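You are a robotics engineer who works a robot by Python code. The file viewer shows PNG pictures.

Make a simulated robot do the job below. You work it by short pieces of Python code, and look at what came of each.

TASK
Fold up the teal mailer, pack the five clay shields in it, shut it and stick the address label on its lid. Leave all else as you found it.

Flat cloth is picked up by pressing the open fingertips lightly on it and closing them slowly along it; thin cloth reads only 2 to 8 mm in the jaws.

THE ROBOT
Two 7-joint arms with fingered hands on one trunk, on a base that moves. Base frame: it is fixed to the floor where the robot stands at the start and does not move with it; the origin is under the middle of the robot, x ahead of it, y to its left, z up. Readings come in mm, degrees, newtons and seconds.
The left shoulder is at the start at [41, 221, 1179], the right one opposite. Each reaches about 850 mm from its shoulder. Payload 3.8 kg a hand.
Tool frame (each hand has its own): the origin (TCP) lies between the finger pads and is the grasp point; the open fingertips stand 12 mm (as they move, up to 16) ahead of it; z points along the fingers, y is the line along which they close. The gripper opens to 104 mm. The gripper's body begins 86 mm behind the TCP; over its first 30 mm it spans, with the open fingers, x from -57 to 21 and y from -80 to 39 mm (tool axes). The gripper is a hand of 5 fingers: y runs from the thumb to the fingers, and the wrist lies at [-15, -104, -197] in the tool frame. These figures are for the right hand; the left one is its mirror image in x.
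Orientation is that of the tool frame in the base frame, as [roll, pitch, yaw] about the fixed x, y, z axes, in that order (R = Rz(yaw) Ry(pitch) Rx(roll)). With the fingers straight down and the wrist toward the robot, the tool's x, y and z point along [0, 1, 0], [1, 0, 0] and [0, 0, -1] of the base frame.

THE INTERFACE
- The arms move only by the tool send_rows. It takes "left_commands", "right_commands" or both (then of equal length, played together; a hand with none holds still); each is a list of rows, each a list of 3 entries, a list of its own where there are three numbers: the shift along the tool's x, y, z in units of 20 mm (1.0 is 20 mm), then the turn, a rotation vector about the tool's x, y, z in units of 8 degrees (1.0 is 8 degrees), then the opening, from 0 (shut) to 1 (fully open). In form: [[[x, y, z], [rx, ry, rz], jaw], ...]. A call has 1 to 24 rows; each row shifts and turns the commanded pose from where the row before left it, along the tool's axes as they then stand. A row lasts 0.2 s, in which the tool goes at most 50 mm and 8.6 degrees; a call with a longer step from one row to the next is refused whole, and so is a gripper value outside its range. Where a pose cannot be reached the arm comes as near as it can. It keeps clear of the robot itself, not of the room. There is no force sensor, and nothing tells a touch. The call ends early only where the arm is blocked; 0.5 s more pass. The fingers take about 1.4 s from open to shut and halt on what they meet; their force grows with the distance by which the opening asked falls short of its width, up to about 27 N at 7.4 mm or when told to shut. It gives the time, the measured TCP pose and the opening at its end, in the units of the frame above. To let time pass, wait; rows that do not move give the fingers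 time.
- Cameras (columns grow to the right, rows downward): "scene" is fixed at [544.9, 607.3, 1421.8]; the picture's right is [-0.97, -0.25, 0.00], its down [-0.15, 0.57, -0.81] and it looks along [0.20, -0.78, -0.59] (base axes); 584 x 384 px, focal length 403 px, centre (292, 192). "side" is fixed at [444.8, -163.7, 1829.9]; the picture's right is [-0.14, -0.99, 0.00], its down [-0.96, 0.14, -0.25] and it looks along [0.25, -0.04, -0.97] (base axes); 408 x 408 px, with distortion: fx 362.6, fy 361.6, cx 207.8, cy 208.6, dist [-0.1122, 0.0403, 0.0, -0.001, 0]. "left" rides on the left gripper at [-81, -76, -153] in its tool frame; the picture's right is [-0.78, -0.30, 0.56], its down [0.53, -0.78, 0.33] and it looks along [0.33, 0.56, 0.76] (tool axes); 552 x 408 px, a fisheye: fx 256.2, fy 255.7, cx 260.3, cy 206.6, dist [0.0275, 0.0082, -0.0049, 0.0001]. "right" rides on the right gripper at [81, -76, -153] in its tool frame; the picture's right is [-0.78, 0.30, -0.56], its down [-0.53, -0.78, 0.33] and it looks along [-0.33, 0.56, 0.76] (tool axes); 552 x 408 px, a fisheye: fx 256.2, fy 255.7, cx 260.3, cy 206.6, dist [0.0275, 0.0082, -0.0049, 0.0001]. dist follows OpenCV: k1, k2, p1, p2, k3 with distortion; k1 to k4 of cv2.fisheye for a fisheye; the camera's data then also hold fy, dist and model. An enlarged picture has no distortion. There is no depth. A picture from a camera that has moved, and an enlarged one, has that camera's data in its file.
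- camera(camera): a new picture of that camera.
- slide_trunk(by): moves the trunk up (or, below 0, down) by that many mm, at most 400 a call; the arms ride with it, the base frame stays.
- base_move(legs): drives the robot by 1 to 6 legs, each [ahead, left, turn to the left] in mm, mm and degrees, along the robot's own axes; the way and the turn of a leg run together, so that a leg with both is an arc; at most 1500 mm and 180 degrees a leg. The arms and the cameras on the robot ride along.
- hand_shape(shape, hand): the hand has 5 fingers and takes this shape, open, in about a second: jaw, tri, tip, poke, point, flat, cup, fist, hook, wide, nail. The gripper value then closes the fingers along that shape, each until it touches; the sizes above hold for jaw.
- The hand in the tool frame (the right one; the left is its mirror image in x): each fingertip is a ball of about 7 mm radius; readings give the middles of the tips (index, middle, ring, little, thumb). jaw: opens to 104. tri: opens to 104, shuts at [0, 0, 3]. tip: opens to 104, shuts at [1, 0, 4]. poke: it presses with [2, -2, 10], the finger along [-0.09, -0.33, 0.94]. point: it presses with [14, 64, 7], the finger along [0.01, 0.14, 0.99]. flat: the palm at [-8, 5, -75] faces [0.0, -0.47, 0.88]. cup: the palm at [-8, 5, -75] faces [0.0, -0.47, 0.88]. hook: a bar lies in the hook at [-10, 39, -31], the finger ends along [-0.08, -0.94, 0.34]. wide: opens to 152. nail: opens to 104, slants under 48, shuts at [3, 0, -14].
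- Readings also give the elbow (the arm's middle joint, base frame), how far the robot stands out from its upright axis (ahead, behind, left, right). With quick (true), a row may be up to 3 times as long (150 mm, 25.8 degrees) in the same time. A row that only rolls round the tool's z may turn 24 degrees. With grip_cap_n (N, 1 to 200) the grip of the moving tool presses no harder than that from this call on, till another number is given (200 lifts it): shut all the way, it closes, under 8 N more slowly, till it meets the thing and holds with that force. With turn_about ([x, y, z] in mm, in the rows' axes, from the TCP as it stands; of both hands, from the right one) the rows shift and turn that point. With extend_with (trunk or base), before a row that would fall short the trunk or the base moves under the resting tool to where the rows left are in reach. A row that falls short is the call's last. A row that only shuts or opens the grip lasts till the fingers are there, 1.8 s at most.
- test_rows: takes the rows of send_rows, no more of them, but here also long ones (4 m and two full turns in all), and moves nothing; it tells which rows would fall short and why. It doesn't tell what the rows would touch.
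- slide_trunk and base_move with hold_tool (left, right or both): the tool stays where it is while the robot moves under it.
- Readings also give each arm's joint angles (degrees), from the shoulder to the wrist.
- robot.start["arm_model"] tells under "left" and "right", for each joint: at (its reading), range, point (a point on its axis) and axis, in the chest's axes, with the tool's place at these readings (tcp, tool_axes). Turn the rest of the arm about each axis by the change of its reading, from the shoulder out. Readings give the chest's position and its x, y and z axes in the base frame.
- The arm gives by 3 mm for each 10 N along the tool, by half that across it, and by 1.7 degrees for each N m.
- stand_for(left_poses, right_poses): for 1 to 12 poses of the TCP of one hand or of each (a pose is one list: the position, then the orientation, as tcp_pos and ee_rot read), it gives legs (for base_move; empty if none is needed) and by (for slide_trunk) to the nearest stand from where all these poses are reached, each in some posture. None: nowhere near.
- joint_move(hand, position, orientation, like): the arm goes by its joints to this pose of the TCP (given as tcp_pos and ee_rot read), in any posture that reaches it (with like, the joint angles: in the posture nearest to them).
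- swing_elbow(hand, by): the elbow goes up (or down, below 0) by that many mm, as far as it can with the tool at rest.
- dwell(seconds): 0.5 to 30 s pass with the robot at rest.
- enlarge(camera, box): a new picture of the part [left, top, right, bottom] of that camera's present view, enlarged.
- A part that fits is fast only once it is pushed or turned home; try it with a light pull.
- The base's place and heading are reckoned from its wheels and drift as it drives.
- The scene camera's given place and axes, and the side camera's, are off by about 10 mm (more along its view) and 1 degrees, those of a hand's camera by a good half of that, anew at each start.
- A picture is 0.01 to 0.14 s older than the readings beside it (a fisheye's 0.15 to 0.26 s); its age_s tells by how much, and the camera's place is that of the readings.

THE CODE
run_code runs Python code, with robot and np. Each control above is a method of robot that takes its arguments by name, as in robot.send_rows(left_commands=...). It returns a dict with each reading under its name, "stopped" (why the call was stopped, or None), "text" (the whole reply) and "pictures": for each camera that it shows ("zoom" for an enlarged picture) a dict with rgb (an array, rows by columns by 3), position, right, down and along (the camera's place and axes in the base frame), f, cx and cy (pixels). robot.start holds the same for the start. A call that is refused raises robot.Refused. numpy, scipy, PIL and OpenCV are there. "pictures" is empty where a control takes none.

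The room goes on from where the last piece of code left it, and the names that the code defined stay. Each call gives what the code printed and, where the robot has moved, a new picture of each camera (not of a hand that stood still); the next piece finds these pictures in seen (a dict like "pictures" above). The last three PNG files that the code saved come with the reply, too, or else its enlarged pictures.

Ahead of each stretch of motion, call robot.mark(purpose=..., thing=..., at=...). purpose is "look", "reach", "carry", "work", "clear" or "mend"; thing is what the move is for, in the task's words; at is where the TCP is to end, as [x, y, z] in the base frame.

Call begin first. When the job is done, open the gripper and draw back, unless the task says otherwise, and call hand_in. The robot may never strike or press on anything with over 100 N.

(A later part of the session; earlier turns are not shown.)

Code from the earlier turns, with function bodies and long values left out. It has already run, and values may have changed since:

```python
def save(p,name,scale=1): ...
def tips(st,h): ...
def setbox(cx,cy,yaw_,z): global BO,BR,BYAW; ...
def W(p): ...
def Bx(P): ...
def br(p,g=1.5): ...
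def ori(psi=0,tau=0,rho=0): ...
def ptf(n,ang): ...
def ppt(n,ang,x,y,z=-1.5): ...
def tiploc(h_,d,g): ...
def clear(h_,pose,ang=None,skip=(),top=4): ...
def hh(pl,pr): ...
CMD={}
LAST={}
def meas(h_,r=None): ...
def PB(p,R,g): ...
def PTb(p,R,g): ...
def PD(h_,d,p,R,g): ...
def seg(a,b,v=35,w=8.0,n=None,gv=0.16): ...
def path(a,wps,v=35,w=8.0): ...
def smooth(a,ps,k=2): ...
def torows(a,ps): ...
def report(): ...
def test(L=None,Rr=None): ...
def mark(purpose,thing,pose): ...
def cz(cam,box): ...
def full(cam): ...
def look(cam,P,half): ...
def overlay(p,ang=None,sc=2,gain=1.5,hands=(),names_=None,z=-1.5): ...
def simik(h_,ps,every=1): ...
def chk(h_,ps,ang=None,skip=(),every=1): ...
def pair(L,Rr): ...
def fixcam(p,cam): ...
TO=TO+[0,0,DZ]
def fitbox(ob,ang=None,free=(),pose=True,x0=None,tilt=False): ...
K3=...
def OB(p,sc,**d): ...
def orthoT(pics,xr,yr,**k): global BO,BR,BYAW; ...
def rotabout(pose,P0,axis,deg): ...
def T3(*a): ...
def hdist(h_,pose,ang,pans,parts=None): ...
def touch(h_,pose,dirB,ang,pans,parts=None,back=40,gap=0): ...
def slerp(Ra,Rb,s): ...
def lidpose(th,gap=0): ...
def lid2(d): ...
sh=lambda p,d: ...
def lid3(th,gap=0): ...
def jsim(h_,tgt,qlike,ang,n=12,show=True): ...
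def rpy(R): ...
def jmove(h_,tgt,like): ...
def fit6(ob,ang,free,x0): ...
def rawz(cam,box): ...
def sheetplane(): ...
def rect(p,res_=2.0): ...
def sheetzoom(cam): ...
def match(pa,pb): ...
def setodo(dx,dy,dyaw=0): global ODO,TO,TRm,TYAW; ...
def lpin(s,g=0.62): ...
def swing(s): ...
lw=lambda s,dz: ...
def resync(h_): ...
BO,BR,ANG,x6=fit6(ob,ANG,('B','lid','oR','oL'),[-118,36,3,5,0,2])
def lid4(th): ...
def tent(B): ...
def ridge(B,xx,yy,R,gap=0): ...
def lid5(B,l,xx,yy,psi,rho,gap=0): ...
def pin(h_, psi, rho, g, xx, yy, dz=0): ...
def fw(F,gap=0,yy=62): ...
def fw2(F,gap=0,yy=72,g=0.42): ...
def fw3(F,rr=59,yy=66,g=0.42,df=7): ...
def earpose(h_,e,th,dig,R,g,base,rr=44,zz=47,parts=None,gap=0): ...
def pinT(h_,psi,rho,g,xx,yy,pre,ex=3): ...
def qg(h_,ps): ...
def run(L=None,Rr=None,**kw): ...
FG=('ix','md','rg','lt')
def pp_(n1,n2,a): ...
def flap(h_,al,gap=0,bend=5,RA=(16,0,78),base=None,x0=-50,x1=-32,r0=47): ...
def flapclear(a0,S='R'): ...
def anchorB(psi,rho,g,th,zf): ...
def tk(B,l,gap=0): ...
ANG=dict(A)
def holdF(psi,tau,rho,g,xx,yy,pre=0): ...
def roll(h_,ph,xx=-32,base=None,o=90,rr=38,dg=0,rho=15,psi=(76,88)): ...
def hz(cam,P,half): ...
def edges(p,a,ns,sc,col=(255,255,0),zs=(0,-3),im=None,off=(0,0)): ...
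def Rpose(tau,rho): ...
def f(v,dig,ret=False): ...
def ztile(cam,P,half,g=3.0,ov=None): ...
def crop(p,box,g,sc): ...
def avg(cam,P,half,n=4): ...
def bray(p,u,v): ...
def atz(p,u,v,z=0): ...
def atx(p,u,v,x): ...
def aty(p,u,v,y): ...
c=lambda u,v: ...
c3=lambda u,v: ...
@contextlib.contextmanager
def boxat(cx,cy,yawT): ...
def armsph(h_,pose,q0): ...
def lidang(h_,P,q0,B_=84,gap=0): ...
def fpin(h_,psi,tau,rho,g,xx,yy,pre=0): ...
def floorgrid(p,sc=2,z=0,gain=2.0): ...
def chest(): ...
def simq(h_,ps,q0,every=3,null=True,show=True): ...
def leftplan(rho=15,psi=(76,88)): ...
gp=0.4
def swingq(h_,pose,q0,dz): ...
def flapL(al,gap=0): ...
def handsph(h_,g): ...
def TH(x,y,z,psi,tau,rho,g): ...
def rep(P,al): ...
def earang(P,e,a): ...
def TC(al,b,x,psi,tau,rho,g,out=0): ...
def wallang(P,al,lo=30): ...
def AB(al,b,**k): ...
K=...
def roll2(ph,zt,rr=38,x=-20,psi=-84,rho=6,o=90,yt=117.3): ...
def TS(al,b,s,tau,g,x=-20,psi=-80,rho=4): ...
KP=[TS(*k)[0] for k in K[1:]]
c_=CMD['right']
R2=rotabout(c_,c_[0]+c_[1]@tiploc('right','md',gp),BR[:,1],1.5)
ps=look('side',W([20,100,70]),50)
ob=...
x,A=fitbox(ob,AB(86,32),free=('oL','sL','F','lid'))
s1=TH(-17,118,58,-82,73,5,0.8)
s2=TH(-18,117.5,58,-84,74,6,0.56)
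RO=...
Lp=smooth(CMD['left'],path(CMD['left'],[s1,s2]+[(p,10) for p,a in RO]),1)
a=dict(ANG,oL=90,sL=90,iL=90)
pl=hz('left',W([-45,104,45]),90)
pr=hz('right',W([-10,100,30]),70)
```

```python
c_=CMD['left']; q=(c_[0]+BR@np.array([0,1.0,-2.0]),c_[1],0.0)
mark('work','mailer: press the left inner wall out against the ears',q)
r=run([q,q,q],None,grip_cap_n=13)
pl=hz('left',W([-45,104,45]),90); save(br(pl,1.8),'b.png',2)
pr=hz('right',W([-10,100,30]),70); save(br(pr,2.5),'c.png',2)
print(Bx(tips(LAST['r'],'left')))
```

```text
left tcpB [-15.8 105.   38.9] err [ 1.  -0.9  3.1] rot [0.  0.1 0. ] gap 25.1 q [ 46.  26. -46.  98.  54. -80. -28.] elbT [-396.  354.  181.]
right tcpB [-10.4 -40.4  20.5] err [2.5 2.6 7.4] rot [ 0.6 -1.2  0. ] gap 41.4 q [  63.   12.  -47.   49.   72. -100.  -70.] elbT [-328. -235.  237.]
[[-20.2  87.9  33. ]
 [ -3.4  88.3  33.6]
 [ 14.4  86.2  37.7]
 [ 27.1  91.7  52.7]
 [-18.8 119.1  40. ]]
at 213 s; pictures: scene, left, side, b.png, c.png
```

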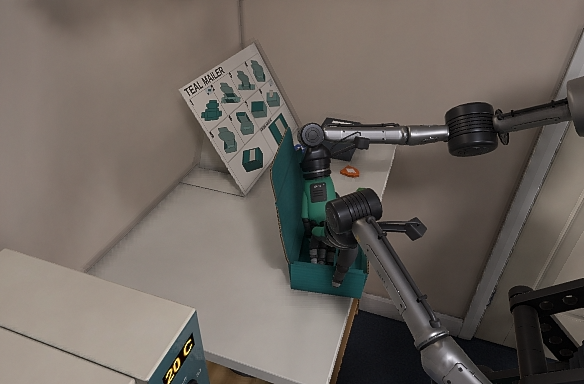

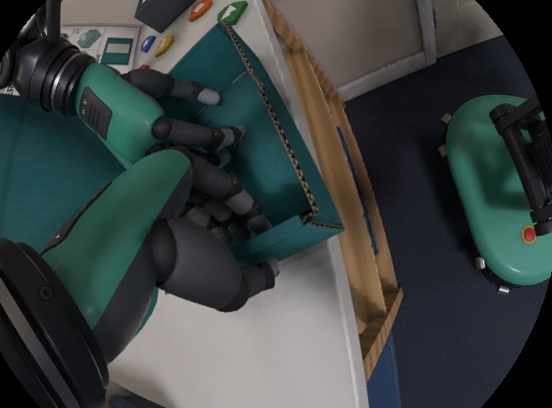

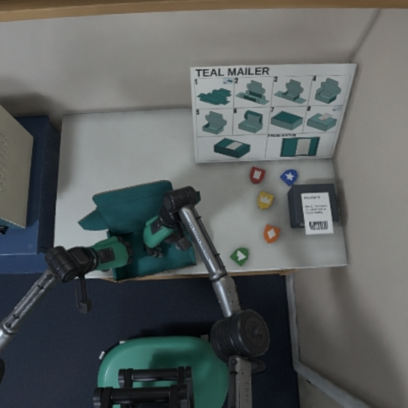

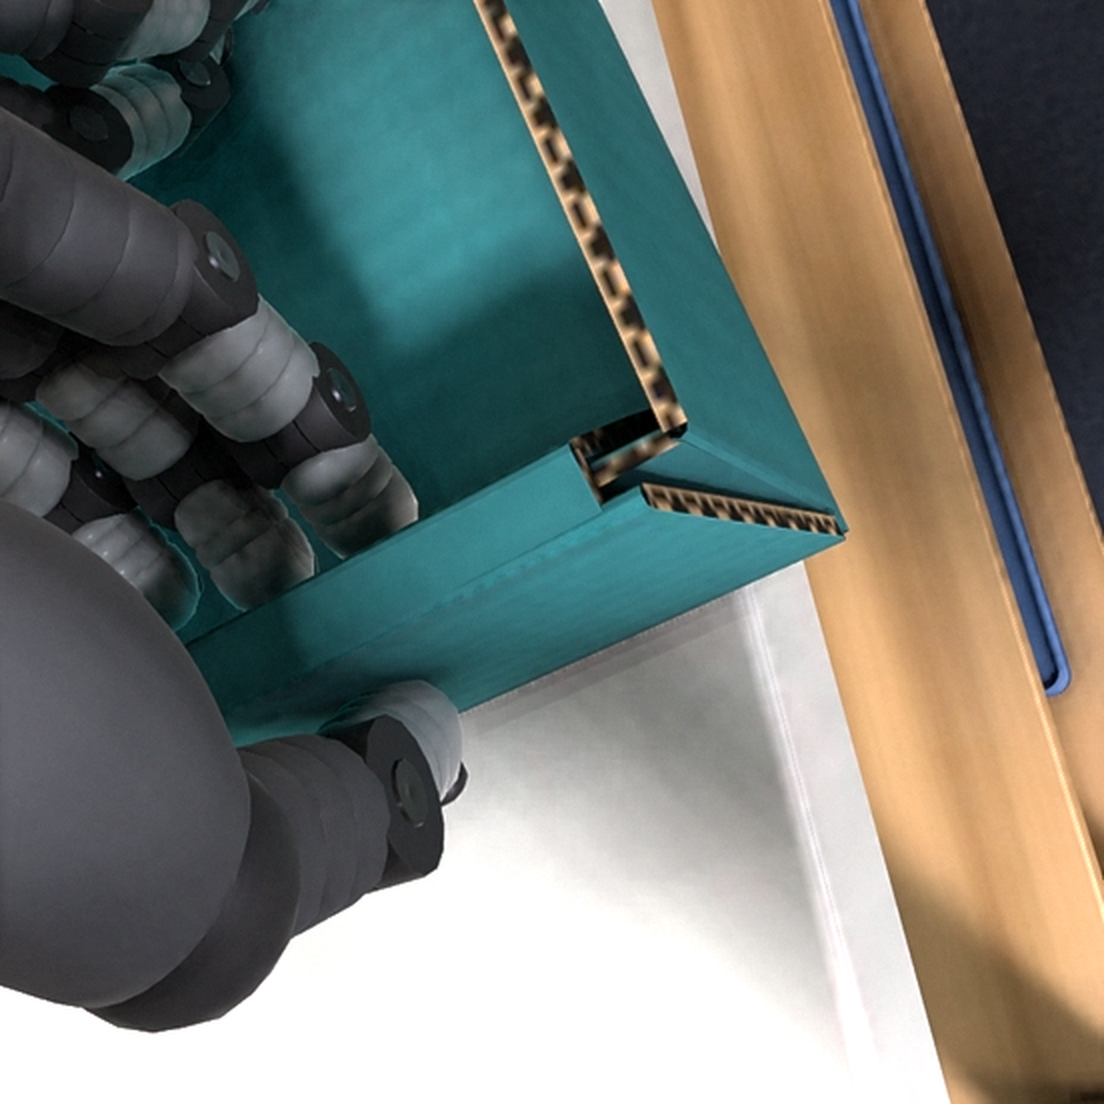

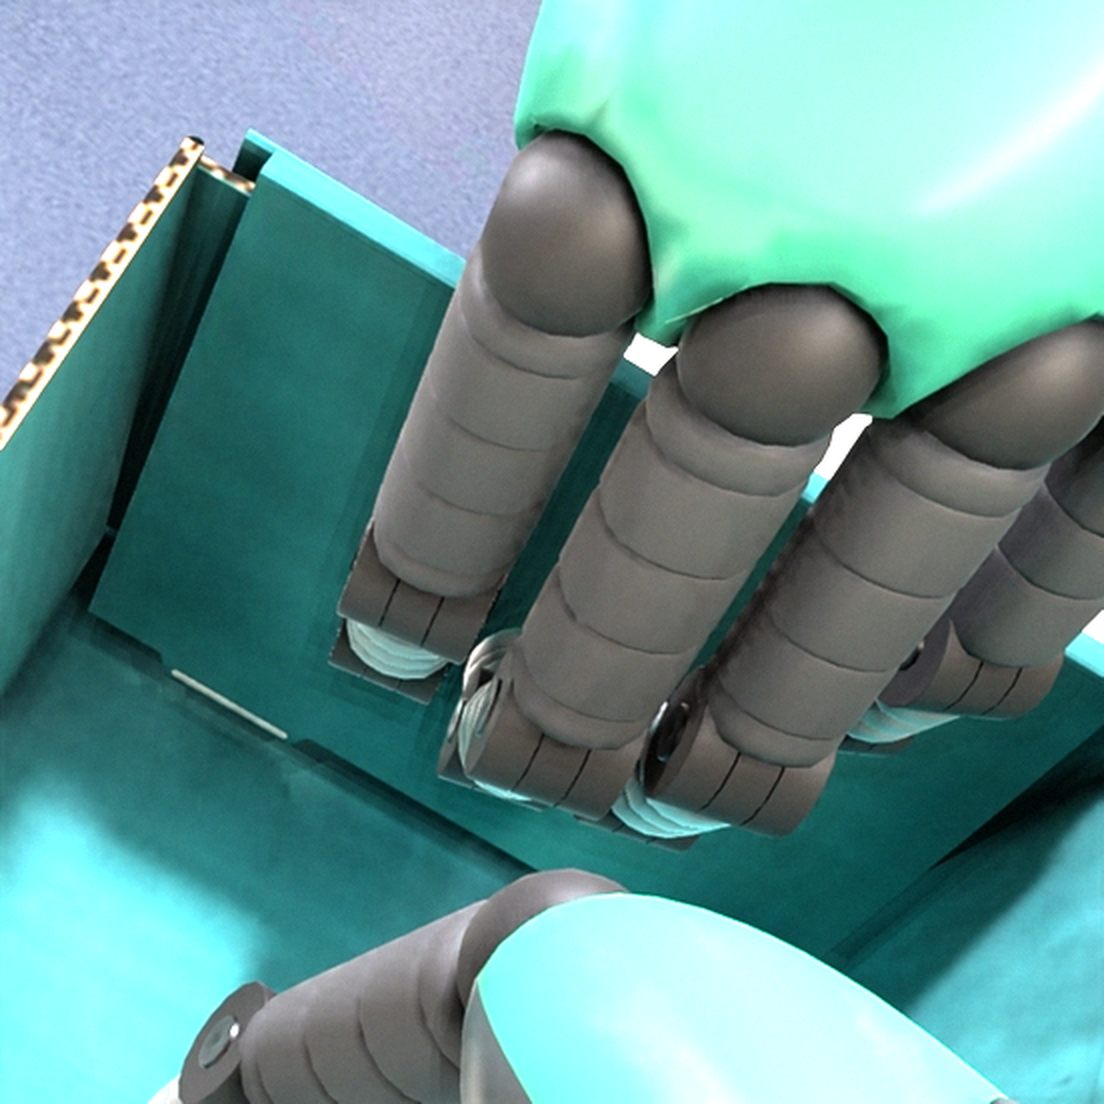

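```python
q=CMD['left']
r=run([q,q],None,grip_cap_n=21)
pl=hz('left',W([-45,104,45]),60); save(br(pl,1.8),'b.png',2)
pr=hz('right',W([-25,100,10]),40); save(br(pr,2.5),'c.png',2)
print(Bx(tips(LAST['r'],'left')))
```

```text
left tcpB [-16.4 104.2  38. ] err [ 0.3 -1.7  2.2] rot [0.  0.1 0. ] gap 17.2 q [ 45.  27. -46.  98.  54. -80. -28.] elbT [-395.  357.  180.]
right tcpB [-10.3 -40.2  20. ] err [2.7 2.8 6.9] rot [ 0.5 -1.2 -0.1] gap 41.4 q [  63.   11.  -47.   49.   72. -100.  -70.] elbT [-328. -235.  237.]
[[-20.1  93.4  33.1]
 [ -4.1  92.4  33.9]
 [ 12.7  87.9  37.8]
 [ 26.7  91.9  52.1]
 [-18.2 112.9  38.3]]
at 214 s; pictures: scene, left, side, b.png, c.png
```

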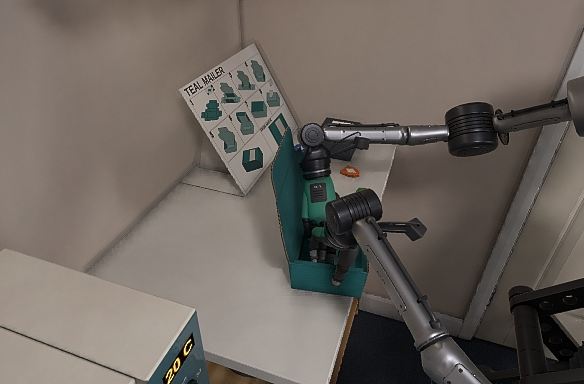

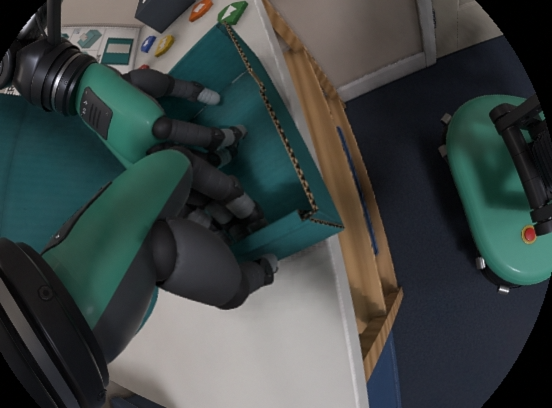

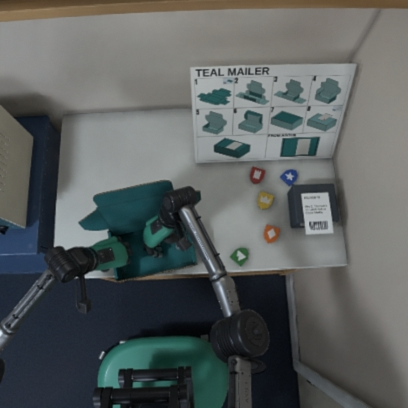

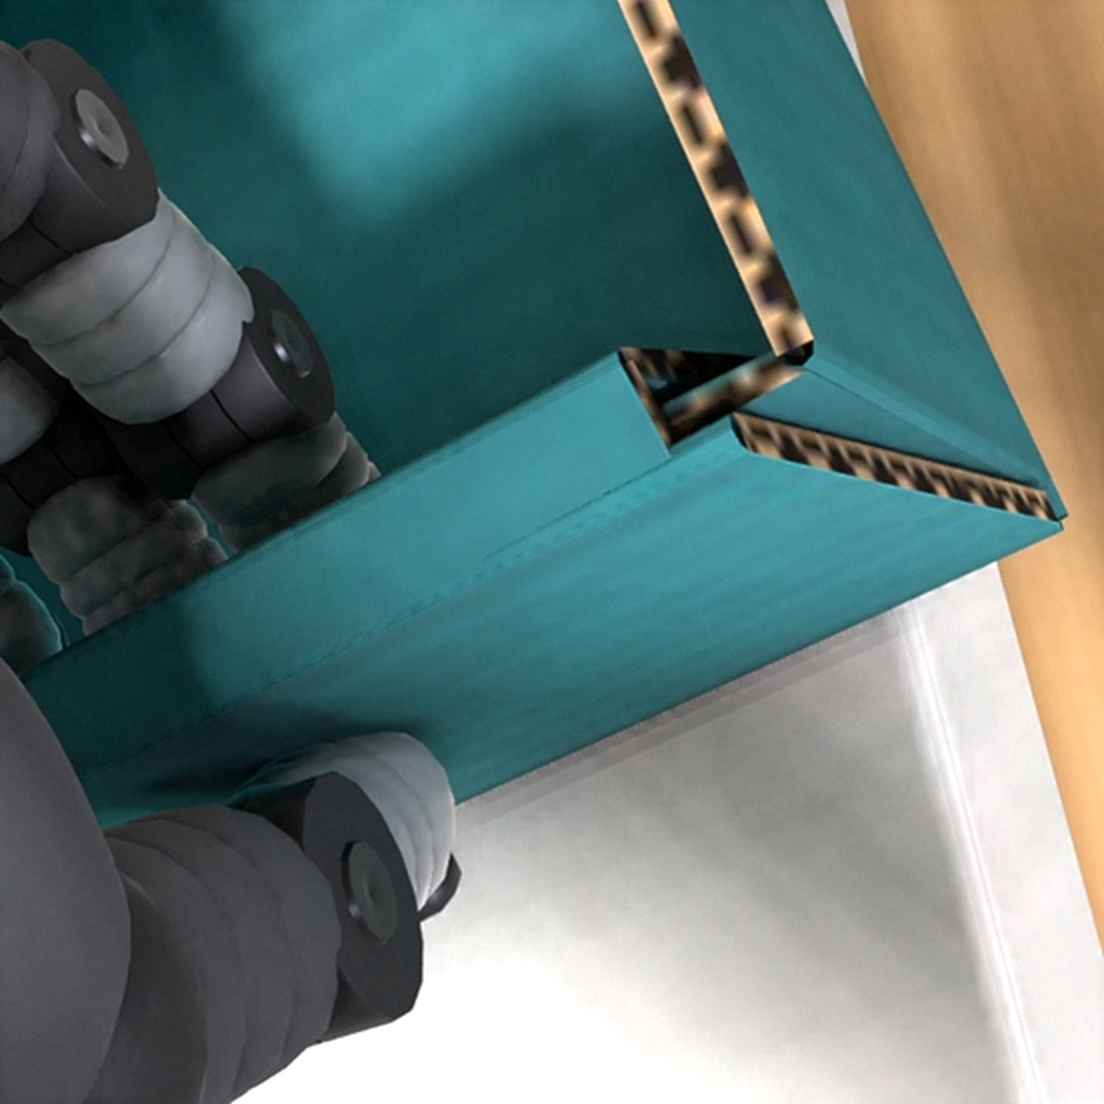

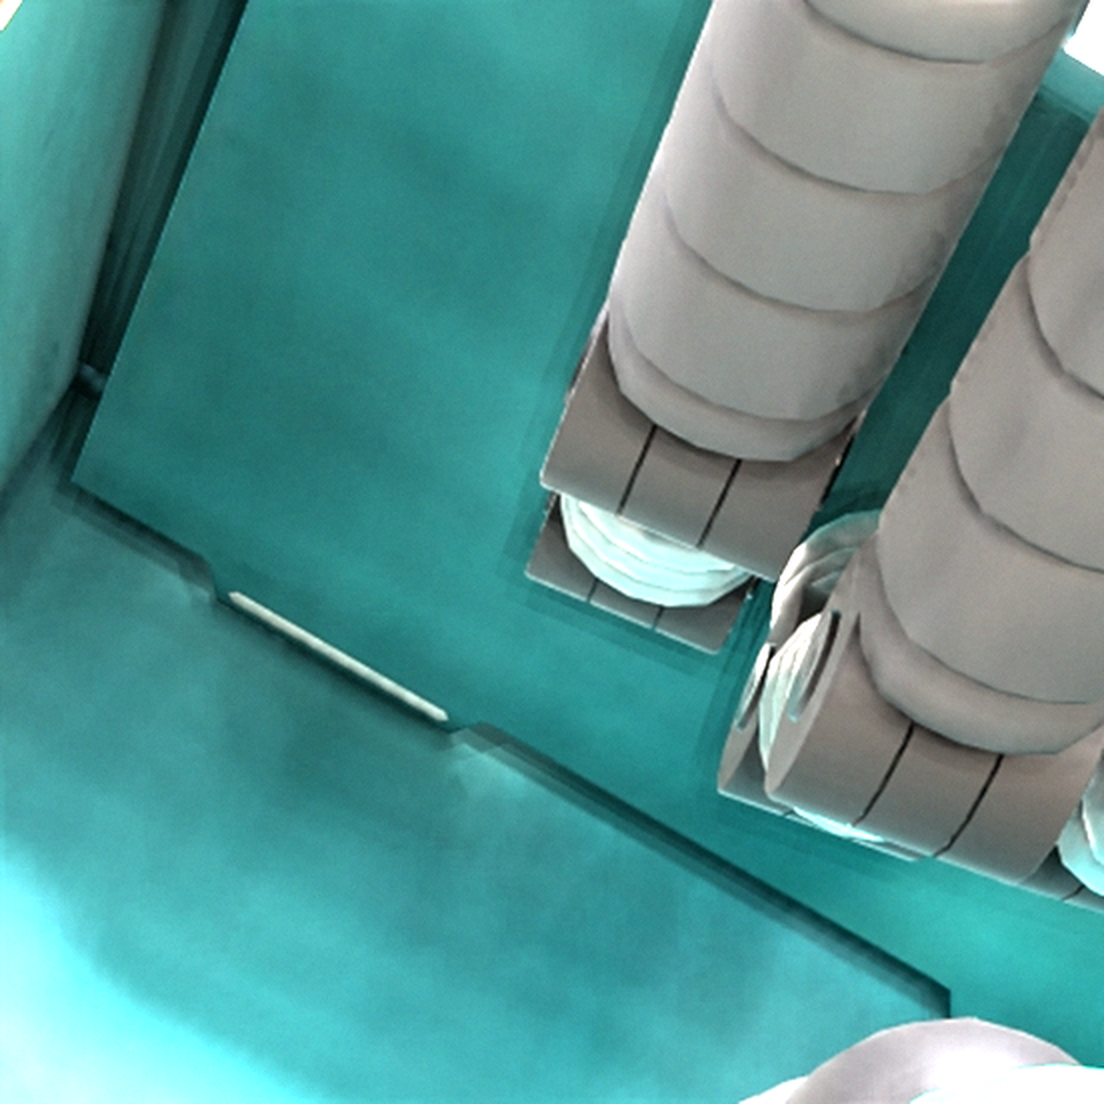

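```python
q=sh(CMD['left'],[0,2.0,1.5])
r=run([q,q],None,grip_cap_n=200)
pl=hz('left',W([-45,104,45]),60); save(br(pl,1.8),'b.png',1)
pr=hz('right',W([-25,100,10]),40); save(br(pr,2.5),'c.png',2)
print(Bx(tips(LAST['r'],'left')))
```

```text
left tcpB [-17.5 105.6  39. ] err [-0.8 -2.3  1.7] rot [-0.2  0.3 -0.4] gap 9.9 q [ 45.  27. -46.  98.  54. -80. -29.] elbT [-396.  354.  178.]
right tcpB [-10.2 -40.6  20. ] err [2.7 2.4 6.9] rot [ 0.5 -1.2 -0.1] gap 41.3 q [  63.   11.  -47.   49.   72. -100.  -70.] elbT [-328. -235.  237.]
[[-20.8  95.   34.1]
 [ -5.   94.4  34.8]
 [ 12.4  93.5  40.6]
 [ 24.6  95.   52.4]
 [-18.8 113.5  39. ]]
at 215 s; pictures: scene, left, side, b.png, c.png
```

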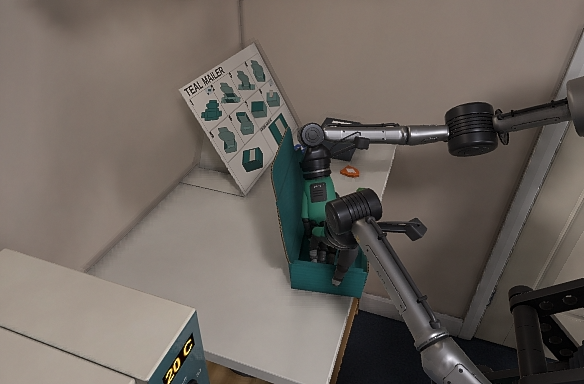

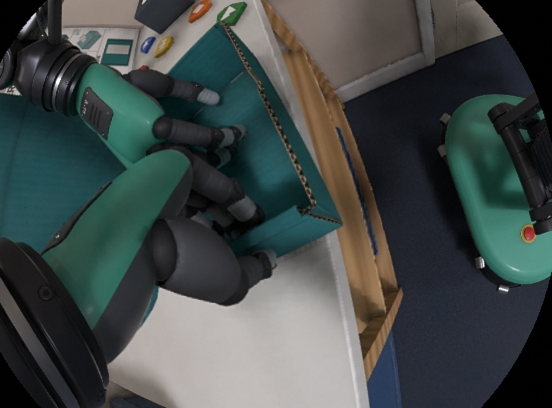

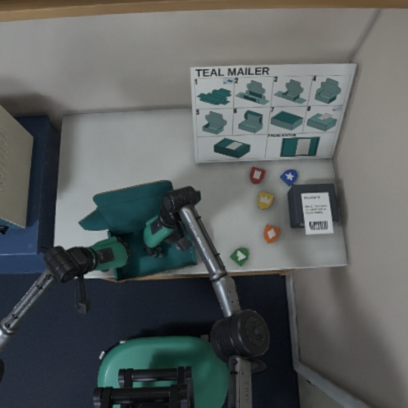

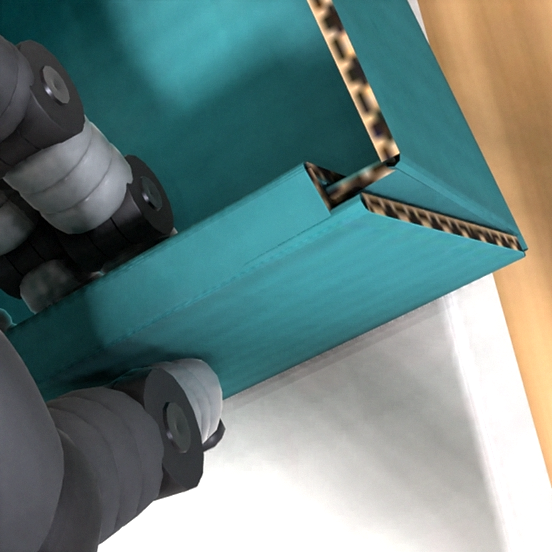

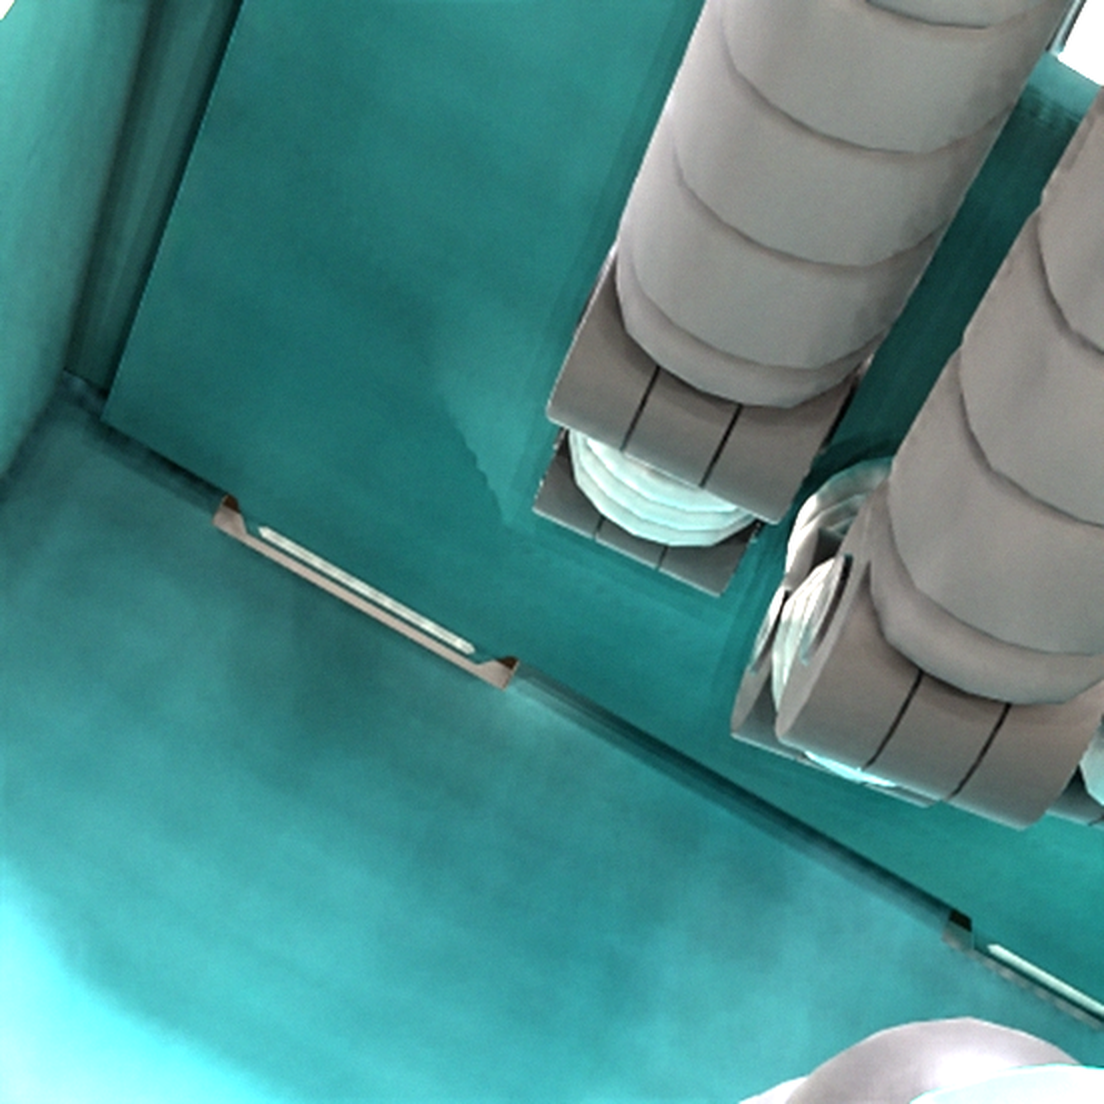

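```python
print(Bx(pr['position']))
c=lambda u,v:(u/2,v/2)
S=np.array([atz(pr,*c(*q)) for q in [(212,527),(504,688),(228,494),(520,657),(943,940)]]); print(S)
for y in (0,1,2,3):
    yy=S[0,1]+y; a=aty(pr,*c(259,529),yy); b=aty(pr,*c(474,653),yy)
    print(y,'bead',(a+b)/2-[(S[0,0]+S[1,0])/2,0,0],'wall corner',aty(pr,*c(106,421),yy),'shoulder',aty(pr,*c(232,495),yy),aty(pr,*c(516,657),yy),'back bead',aty(pr,*c(987,946),yy))
pl2=hz('left',W([-62,104,66]),22); save(br(pl2,2.2),'a.png',2)
```

```text
[-39.7 -88.1 208.9]
[[-50.3  98.3   0. ]
 [-22.9  98.9   0. ]
 [-50.5 102.1   0. ]
 [-22.9 102.6   0. ]
 [ 19.4  99.    0. ]]
0 bead [-0.1 98.3  2.5] wall corner [-61.7  98.3   4.5] shoulder [-50.   98.3   4.3] [-23.5  98.3   4.5] back bead [22.3 98.3  2.8]
1 bead [-0.1 99.3  1.4] wall corner [-61.8  99.3   3.4] shoulder [-50.   99.3   3.3] [-23.4  99.3   3.4] back bead [22.6 99.3  1.7]
2 bead [ -0.1 100.3   0.3] wall corner [-61.9 100.3   2.3] shoulder [-50.1 100.3   2.2] [-23.3 100.3   2.3] back bead [ 22.9 100.3   0.6]
3 bead [ -0.  101.3  -0.8] wall corner [-62.  101.3   1.2] shoulder [-50.1 101.3   1.1] [-23.3 101.3   1.2] back bead [ 23.3 101.3  -0.5]
at 215 s; pictures: a.png
```

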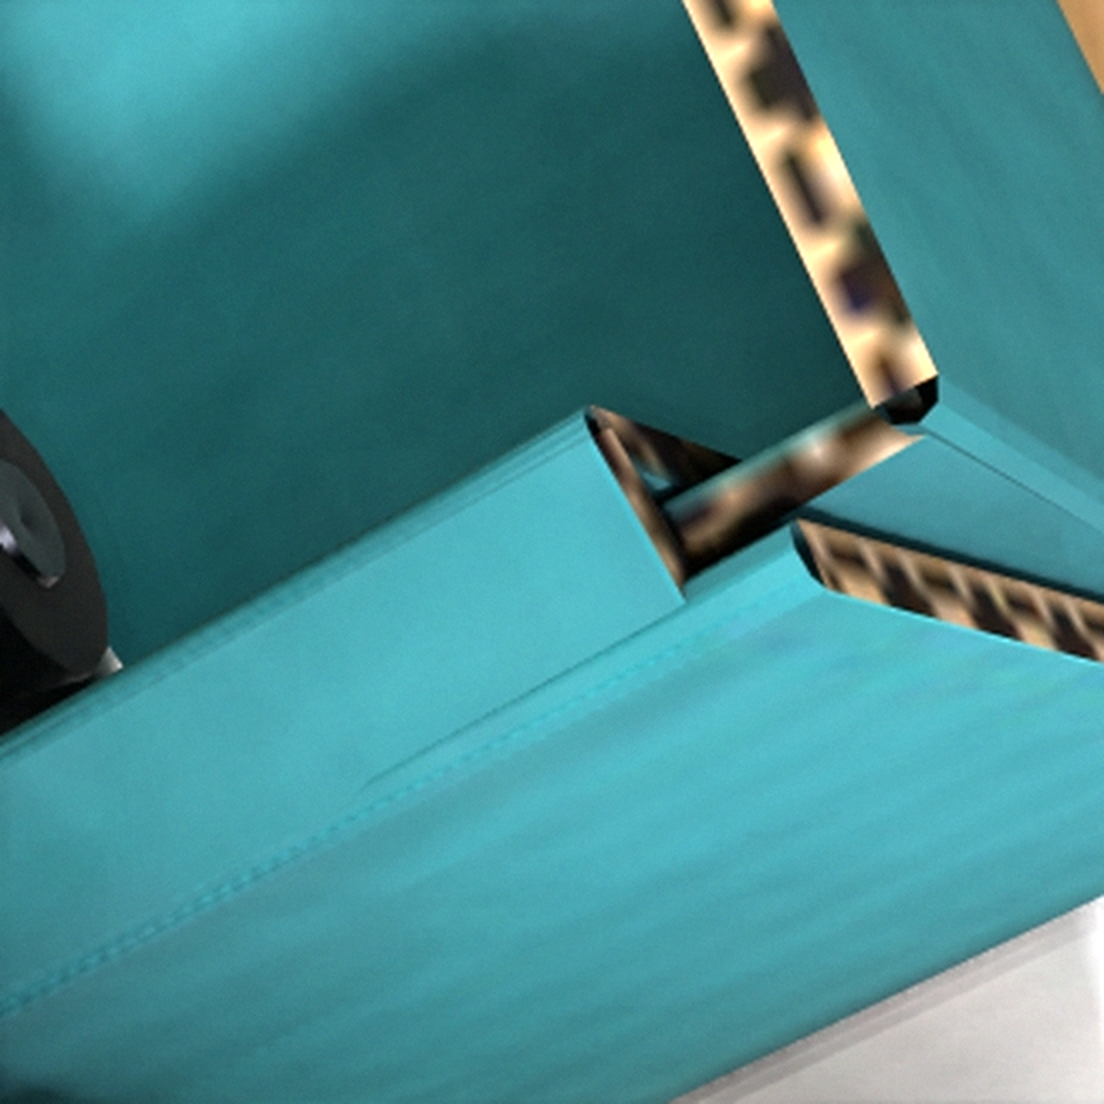

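```python
q=sh(CMD['left'],[0,-1.0,-8])
mark('work','mailer: press the left tabs home',q)
r=run(seg(CMD['left'],q,2.7),None,grip_cap_n=7)
pl2=hz('left',W([-62,104,66]),22); save(br(pl2,2.2),'a.png',1)
pr=hz('right',W([-25,100,10]),40); save(br(pr,2.5),'c.png',2)
print(Bx(tips(LAST['r'],'left')))
```

```text
left tcpB [-16.3 105.8  34.9] err [ 0.5 -1.1  5.6] rot [-0.  -0.3 -0.2] gap 9.5 q [ 45.  27. -46.  98.  54. -79. -29.] elbT [-399.  356.  178.]
right tcpB [-10.3 -40.8  20.2] err [2.6 2.2 7.1] rot [ 0.5 -1.2 -0.2] gap 41.3 q [  63.   12.  -47.   49.   72. -100.  -70.] elbT [-328. -235.  237.]
[[-20.5  95.3  28.2]
 [ -3.9  96.   30.8]
 [ 11.6  94.1  35.2]
 [ 26.6  96.6  49.4]
 [-16.5 115.9  34.8]]
at 217 s; pictures: scene, left, side, a.png, c.png
```

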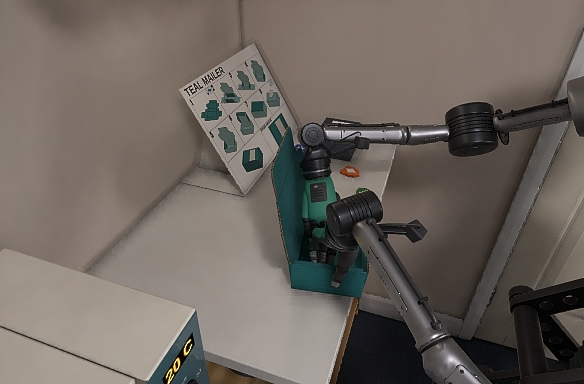

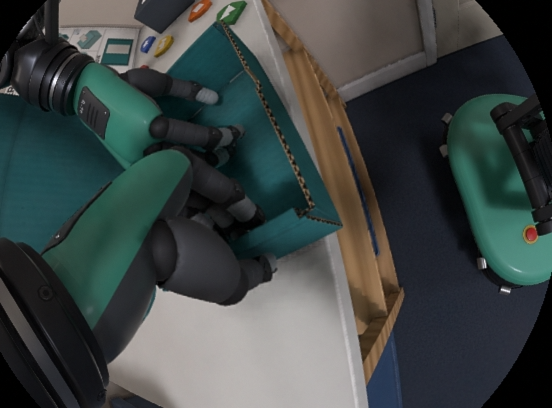

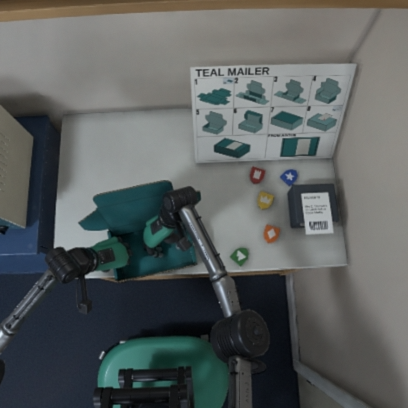

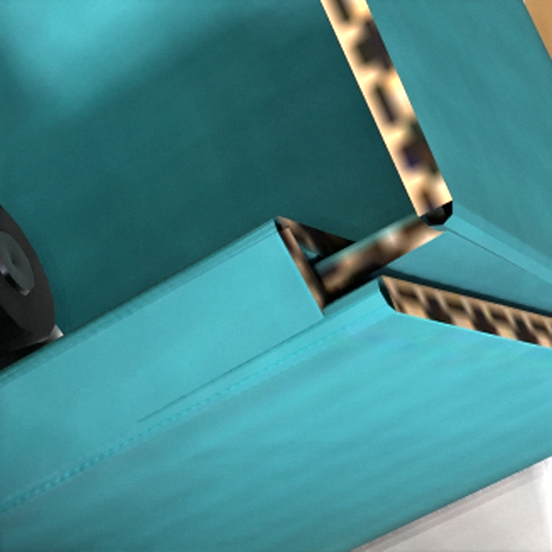

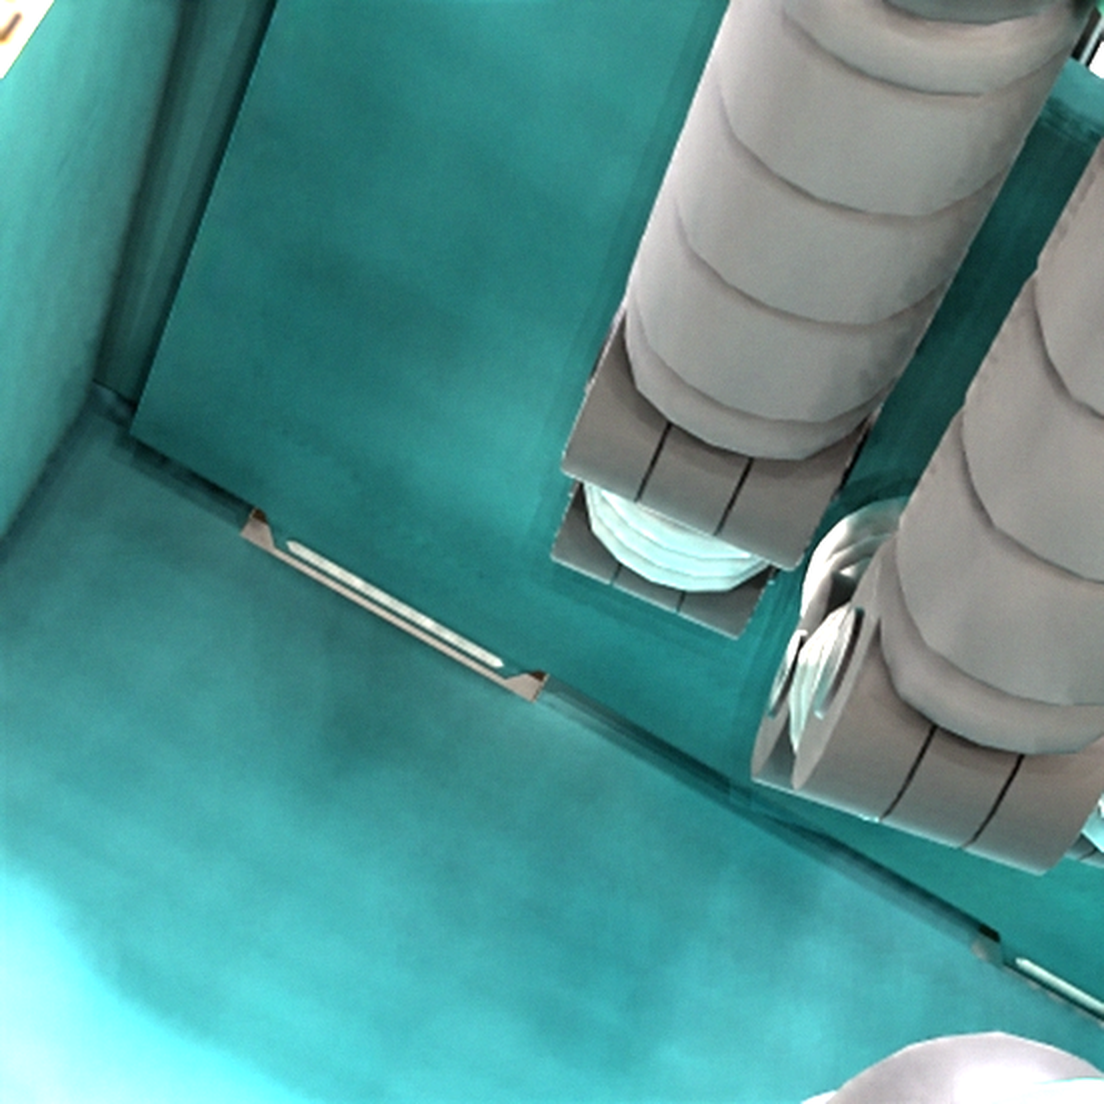

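```python
q=sh(CMD['left'],[0,0,3]); 
mark('clear','mailer: let go of the left wall and check that it holds',q)
r=run([CMD['left'],(q[0],q[1],0.1),(q[0],q[1],0.2)],None,grip_cap_n=3)
pl2=hz('left',W([-62,104,66]),22); save(br(pl2,2.2),'a.png',1)
pr=hz('right',W([-25,100,10]),40); save(br(pr,2.5),'c.png',2)
print(Bx(tips(LAST['r'],'left')))
```

```text
left tcpB [-16.5 107.   34.6] err [0.2 0.  2.3] rot [ 0.2  0.  -0.1] gap 19.3 q [ 45.  27. -46.  98.  54. -79. -29.] elbT [-396.  354.  176.]
right tcpB [-10.1 -40.9  20.2] err [2.8 2.1 7.1] rot [ 0.5 -1.2 -0.2] gap 41.3 q [  63.   12.  -47.   49.   72. -100.  -70.] elbT [-328. -235.  237.]
[[-19.7  90.1  26.7]
 [ -3.2  91.3  29.3]
 [ 13.8  92.9  33.7]
 [ 26.5  89.3  47.8]
 [-19.  125.4  34.2]]
at 219 s; pictures: scene, left, side, a.png, c.png
```

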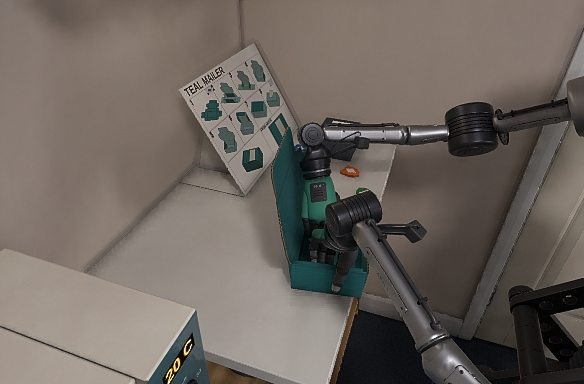

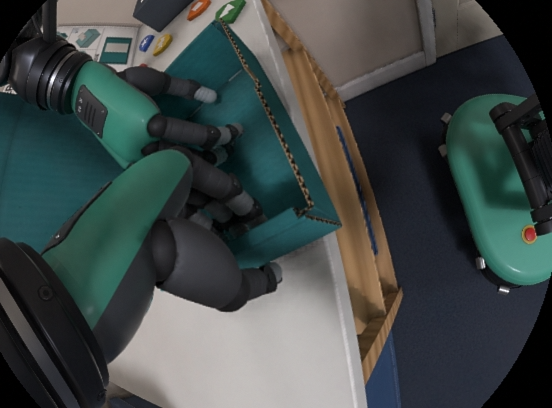

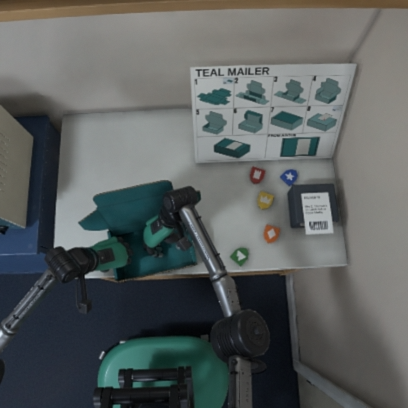

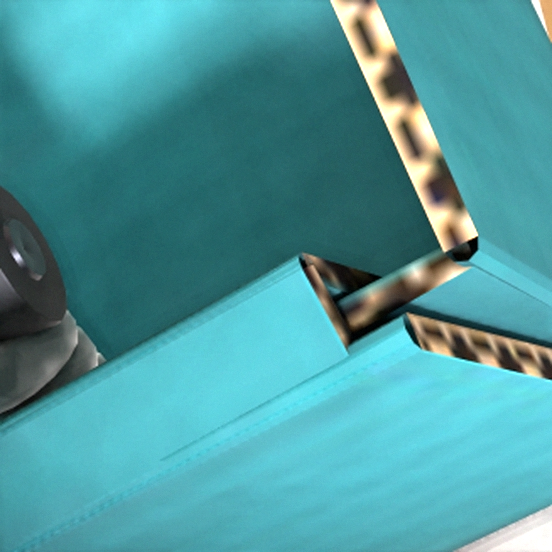

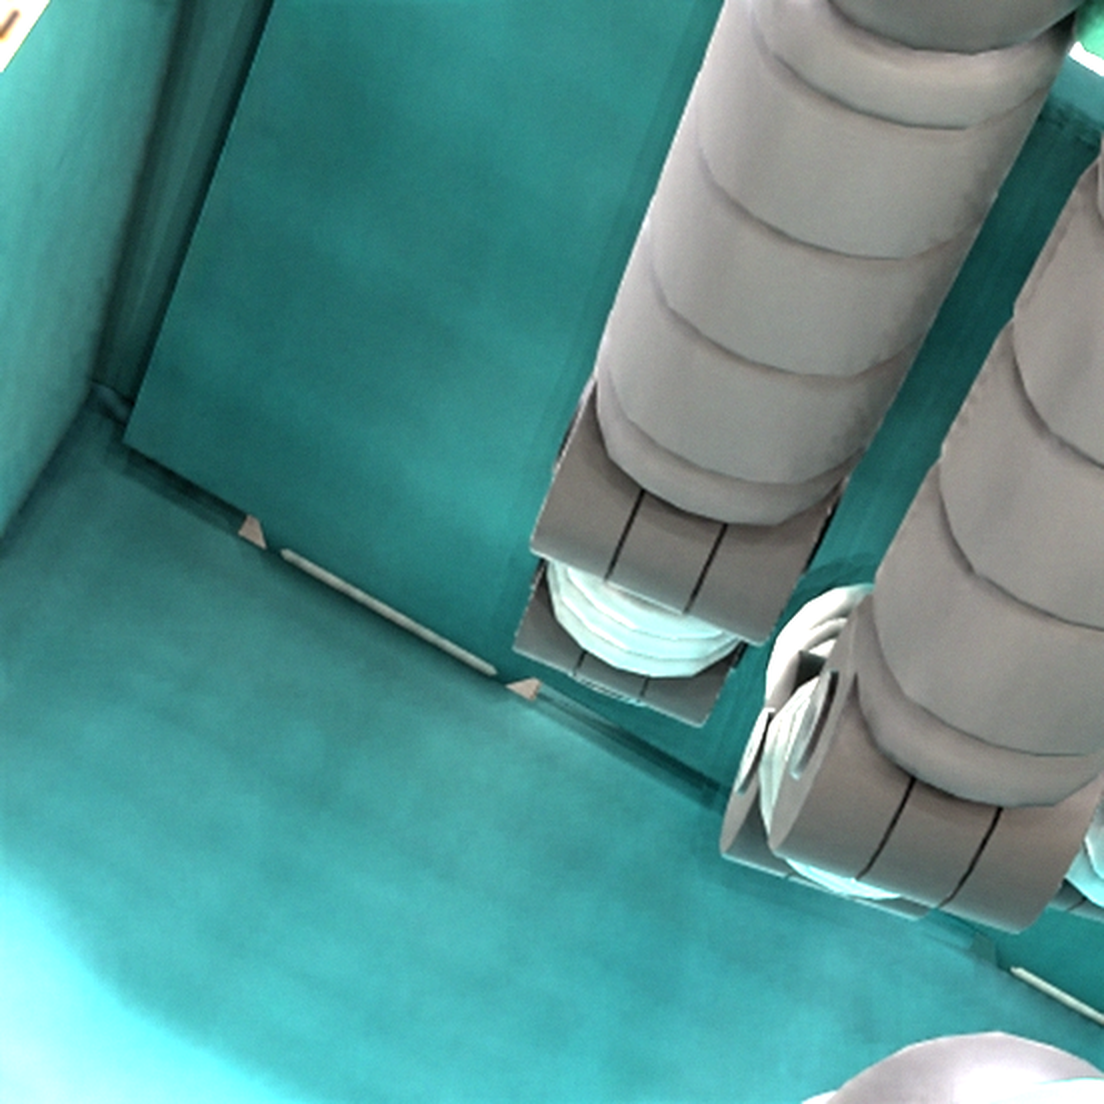

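```python
ANG.update(oL=90,sL=88,iL=92,eFL=90,eBL=90)
Rp_=ori(-88,0,4); g_=0.3
def MD(x,y,z): return PD('left','md',[x,y,z],Rp_,g_)
w=[MD(-2,86,56),MD(-2,88,80),MD(-2,102.5,83),MD(-2,102.8,66)]
Lp=smooth(CMD['left'],path(CMD['left'],[(w[0],15),(w[1],13),(w[2],8)]),1)+seg(w[2],w[3],5)
print([clear('left',p,ANG,top=1)[0] for p in Lp])
mark('work','mailer: press the top of the left wall down',w[3])
r=run(Lp,None,grip_cap_n=12)
pl2=hz('left',W([-42,104,66]),50); save(br(pl2,2.2),'a.png',2)
pr=hz('right',W([-5,100,10]),50); save(br(pr,2.5),'c.png',2)
print(Bx(tips(LAST['r'],'left')))
```

```text
[(4.8, 'iL', 'md2'), (7.4, 'iL', 'md2'), (6.7, 'iL', 'md2'), (7.7, 'iL', 'ix2'), (7.0, 'iL', 'ix2'), (6.6, 'iL', 'ix2'), (2.4, 'iL', 'ix2'), (-1.9, 'iL', 'ix2'), (-6.1, 'iL', 'ix2'), (-8.4, 'iL', 'ix2')]
left tcpB [-13.4 123.1  75.8] err [ 0.6 -1.9  6.5] rot [-0.5 -0.5  0.2] gap 30.5 q [ 43.  32. -38. 101.  67. -77. -38.] elbT [-412.  380.  181.]
right tcpB [-10.1 -41.5  20.2] err [2.9 1.5 7.1] rot [ 0.5 -1.3 -0.1] gap 41.3 q [  63.   12.  -47.   49.   72. -100.  -70.] elbT [-328. -235.  237.]
[[-17.8 100.8  71.3]
 [ -1.5 102.4  73.9]
 [ 15.5 101.3  77.2]
 [ 28.9  99.7  91.1]
 [-14.3 146.6  72.3]]
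at 221 s; pictures: scene, left, side, a.png, c.png
```

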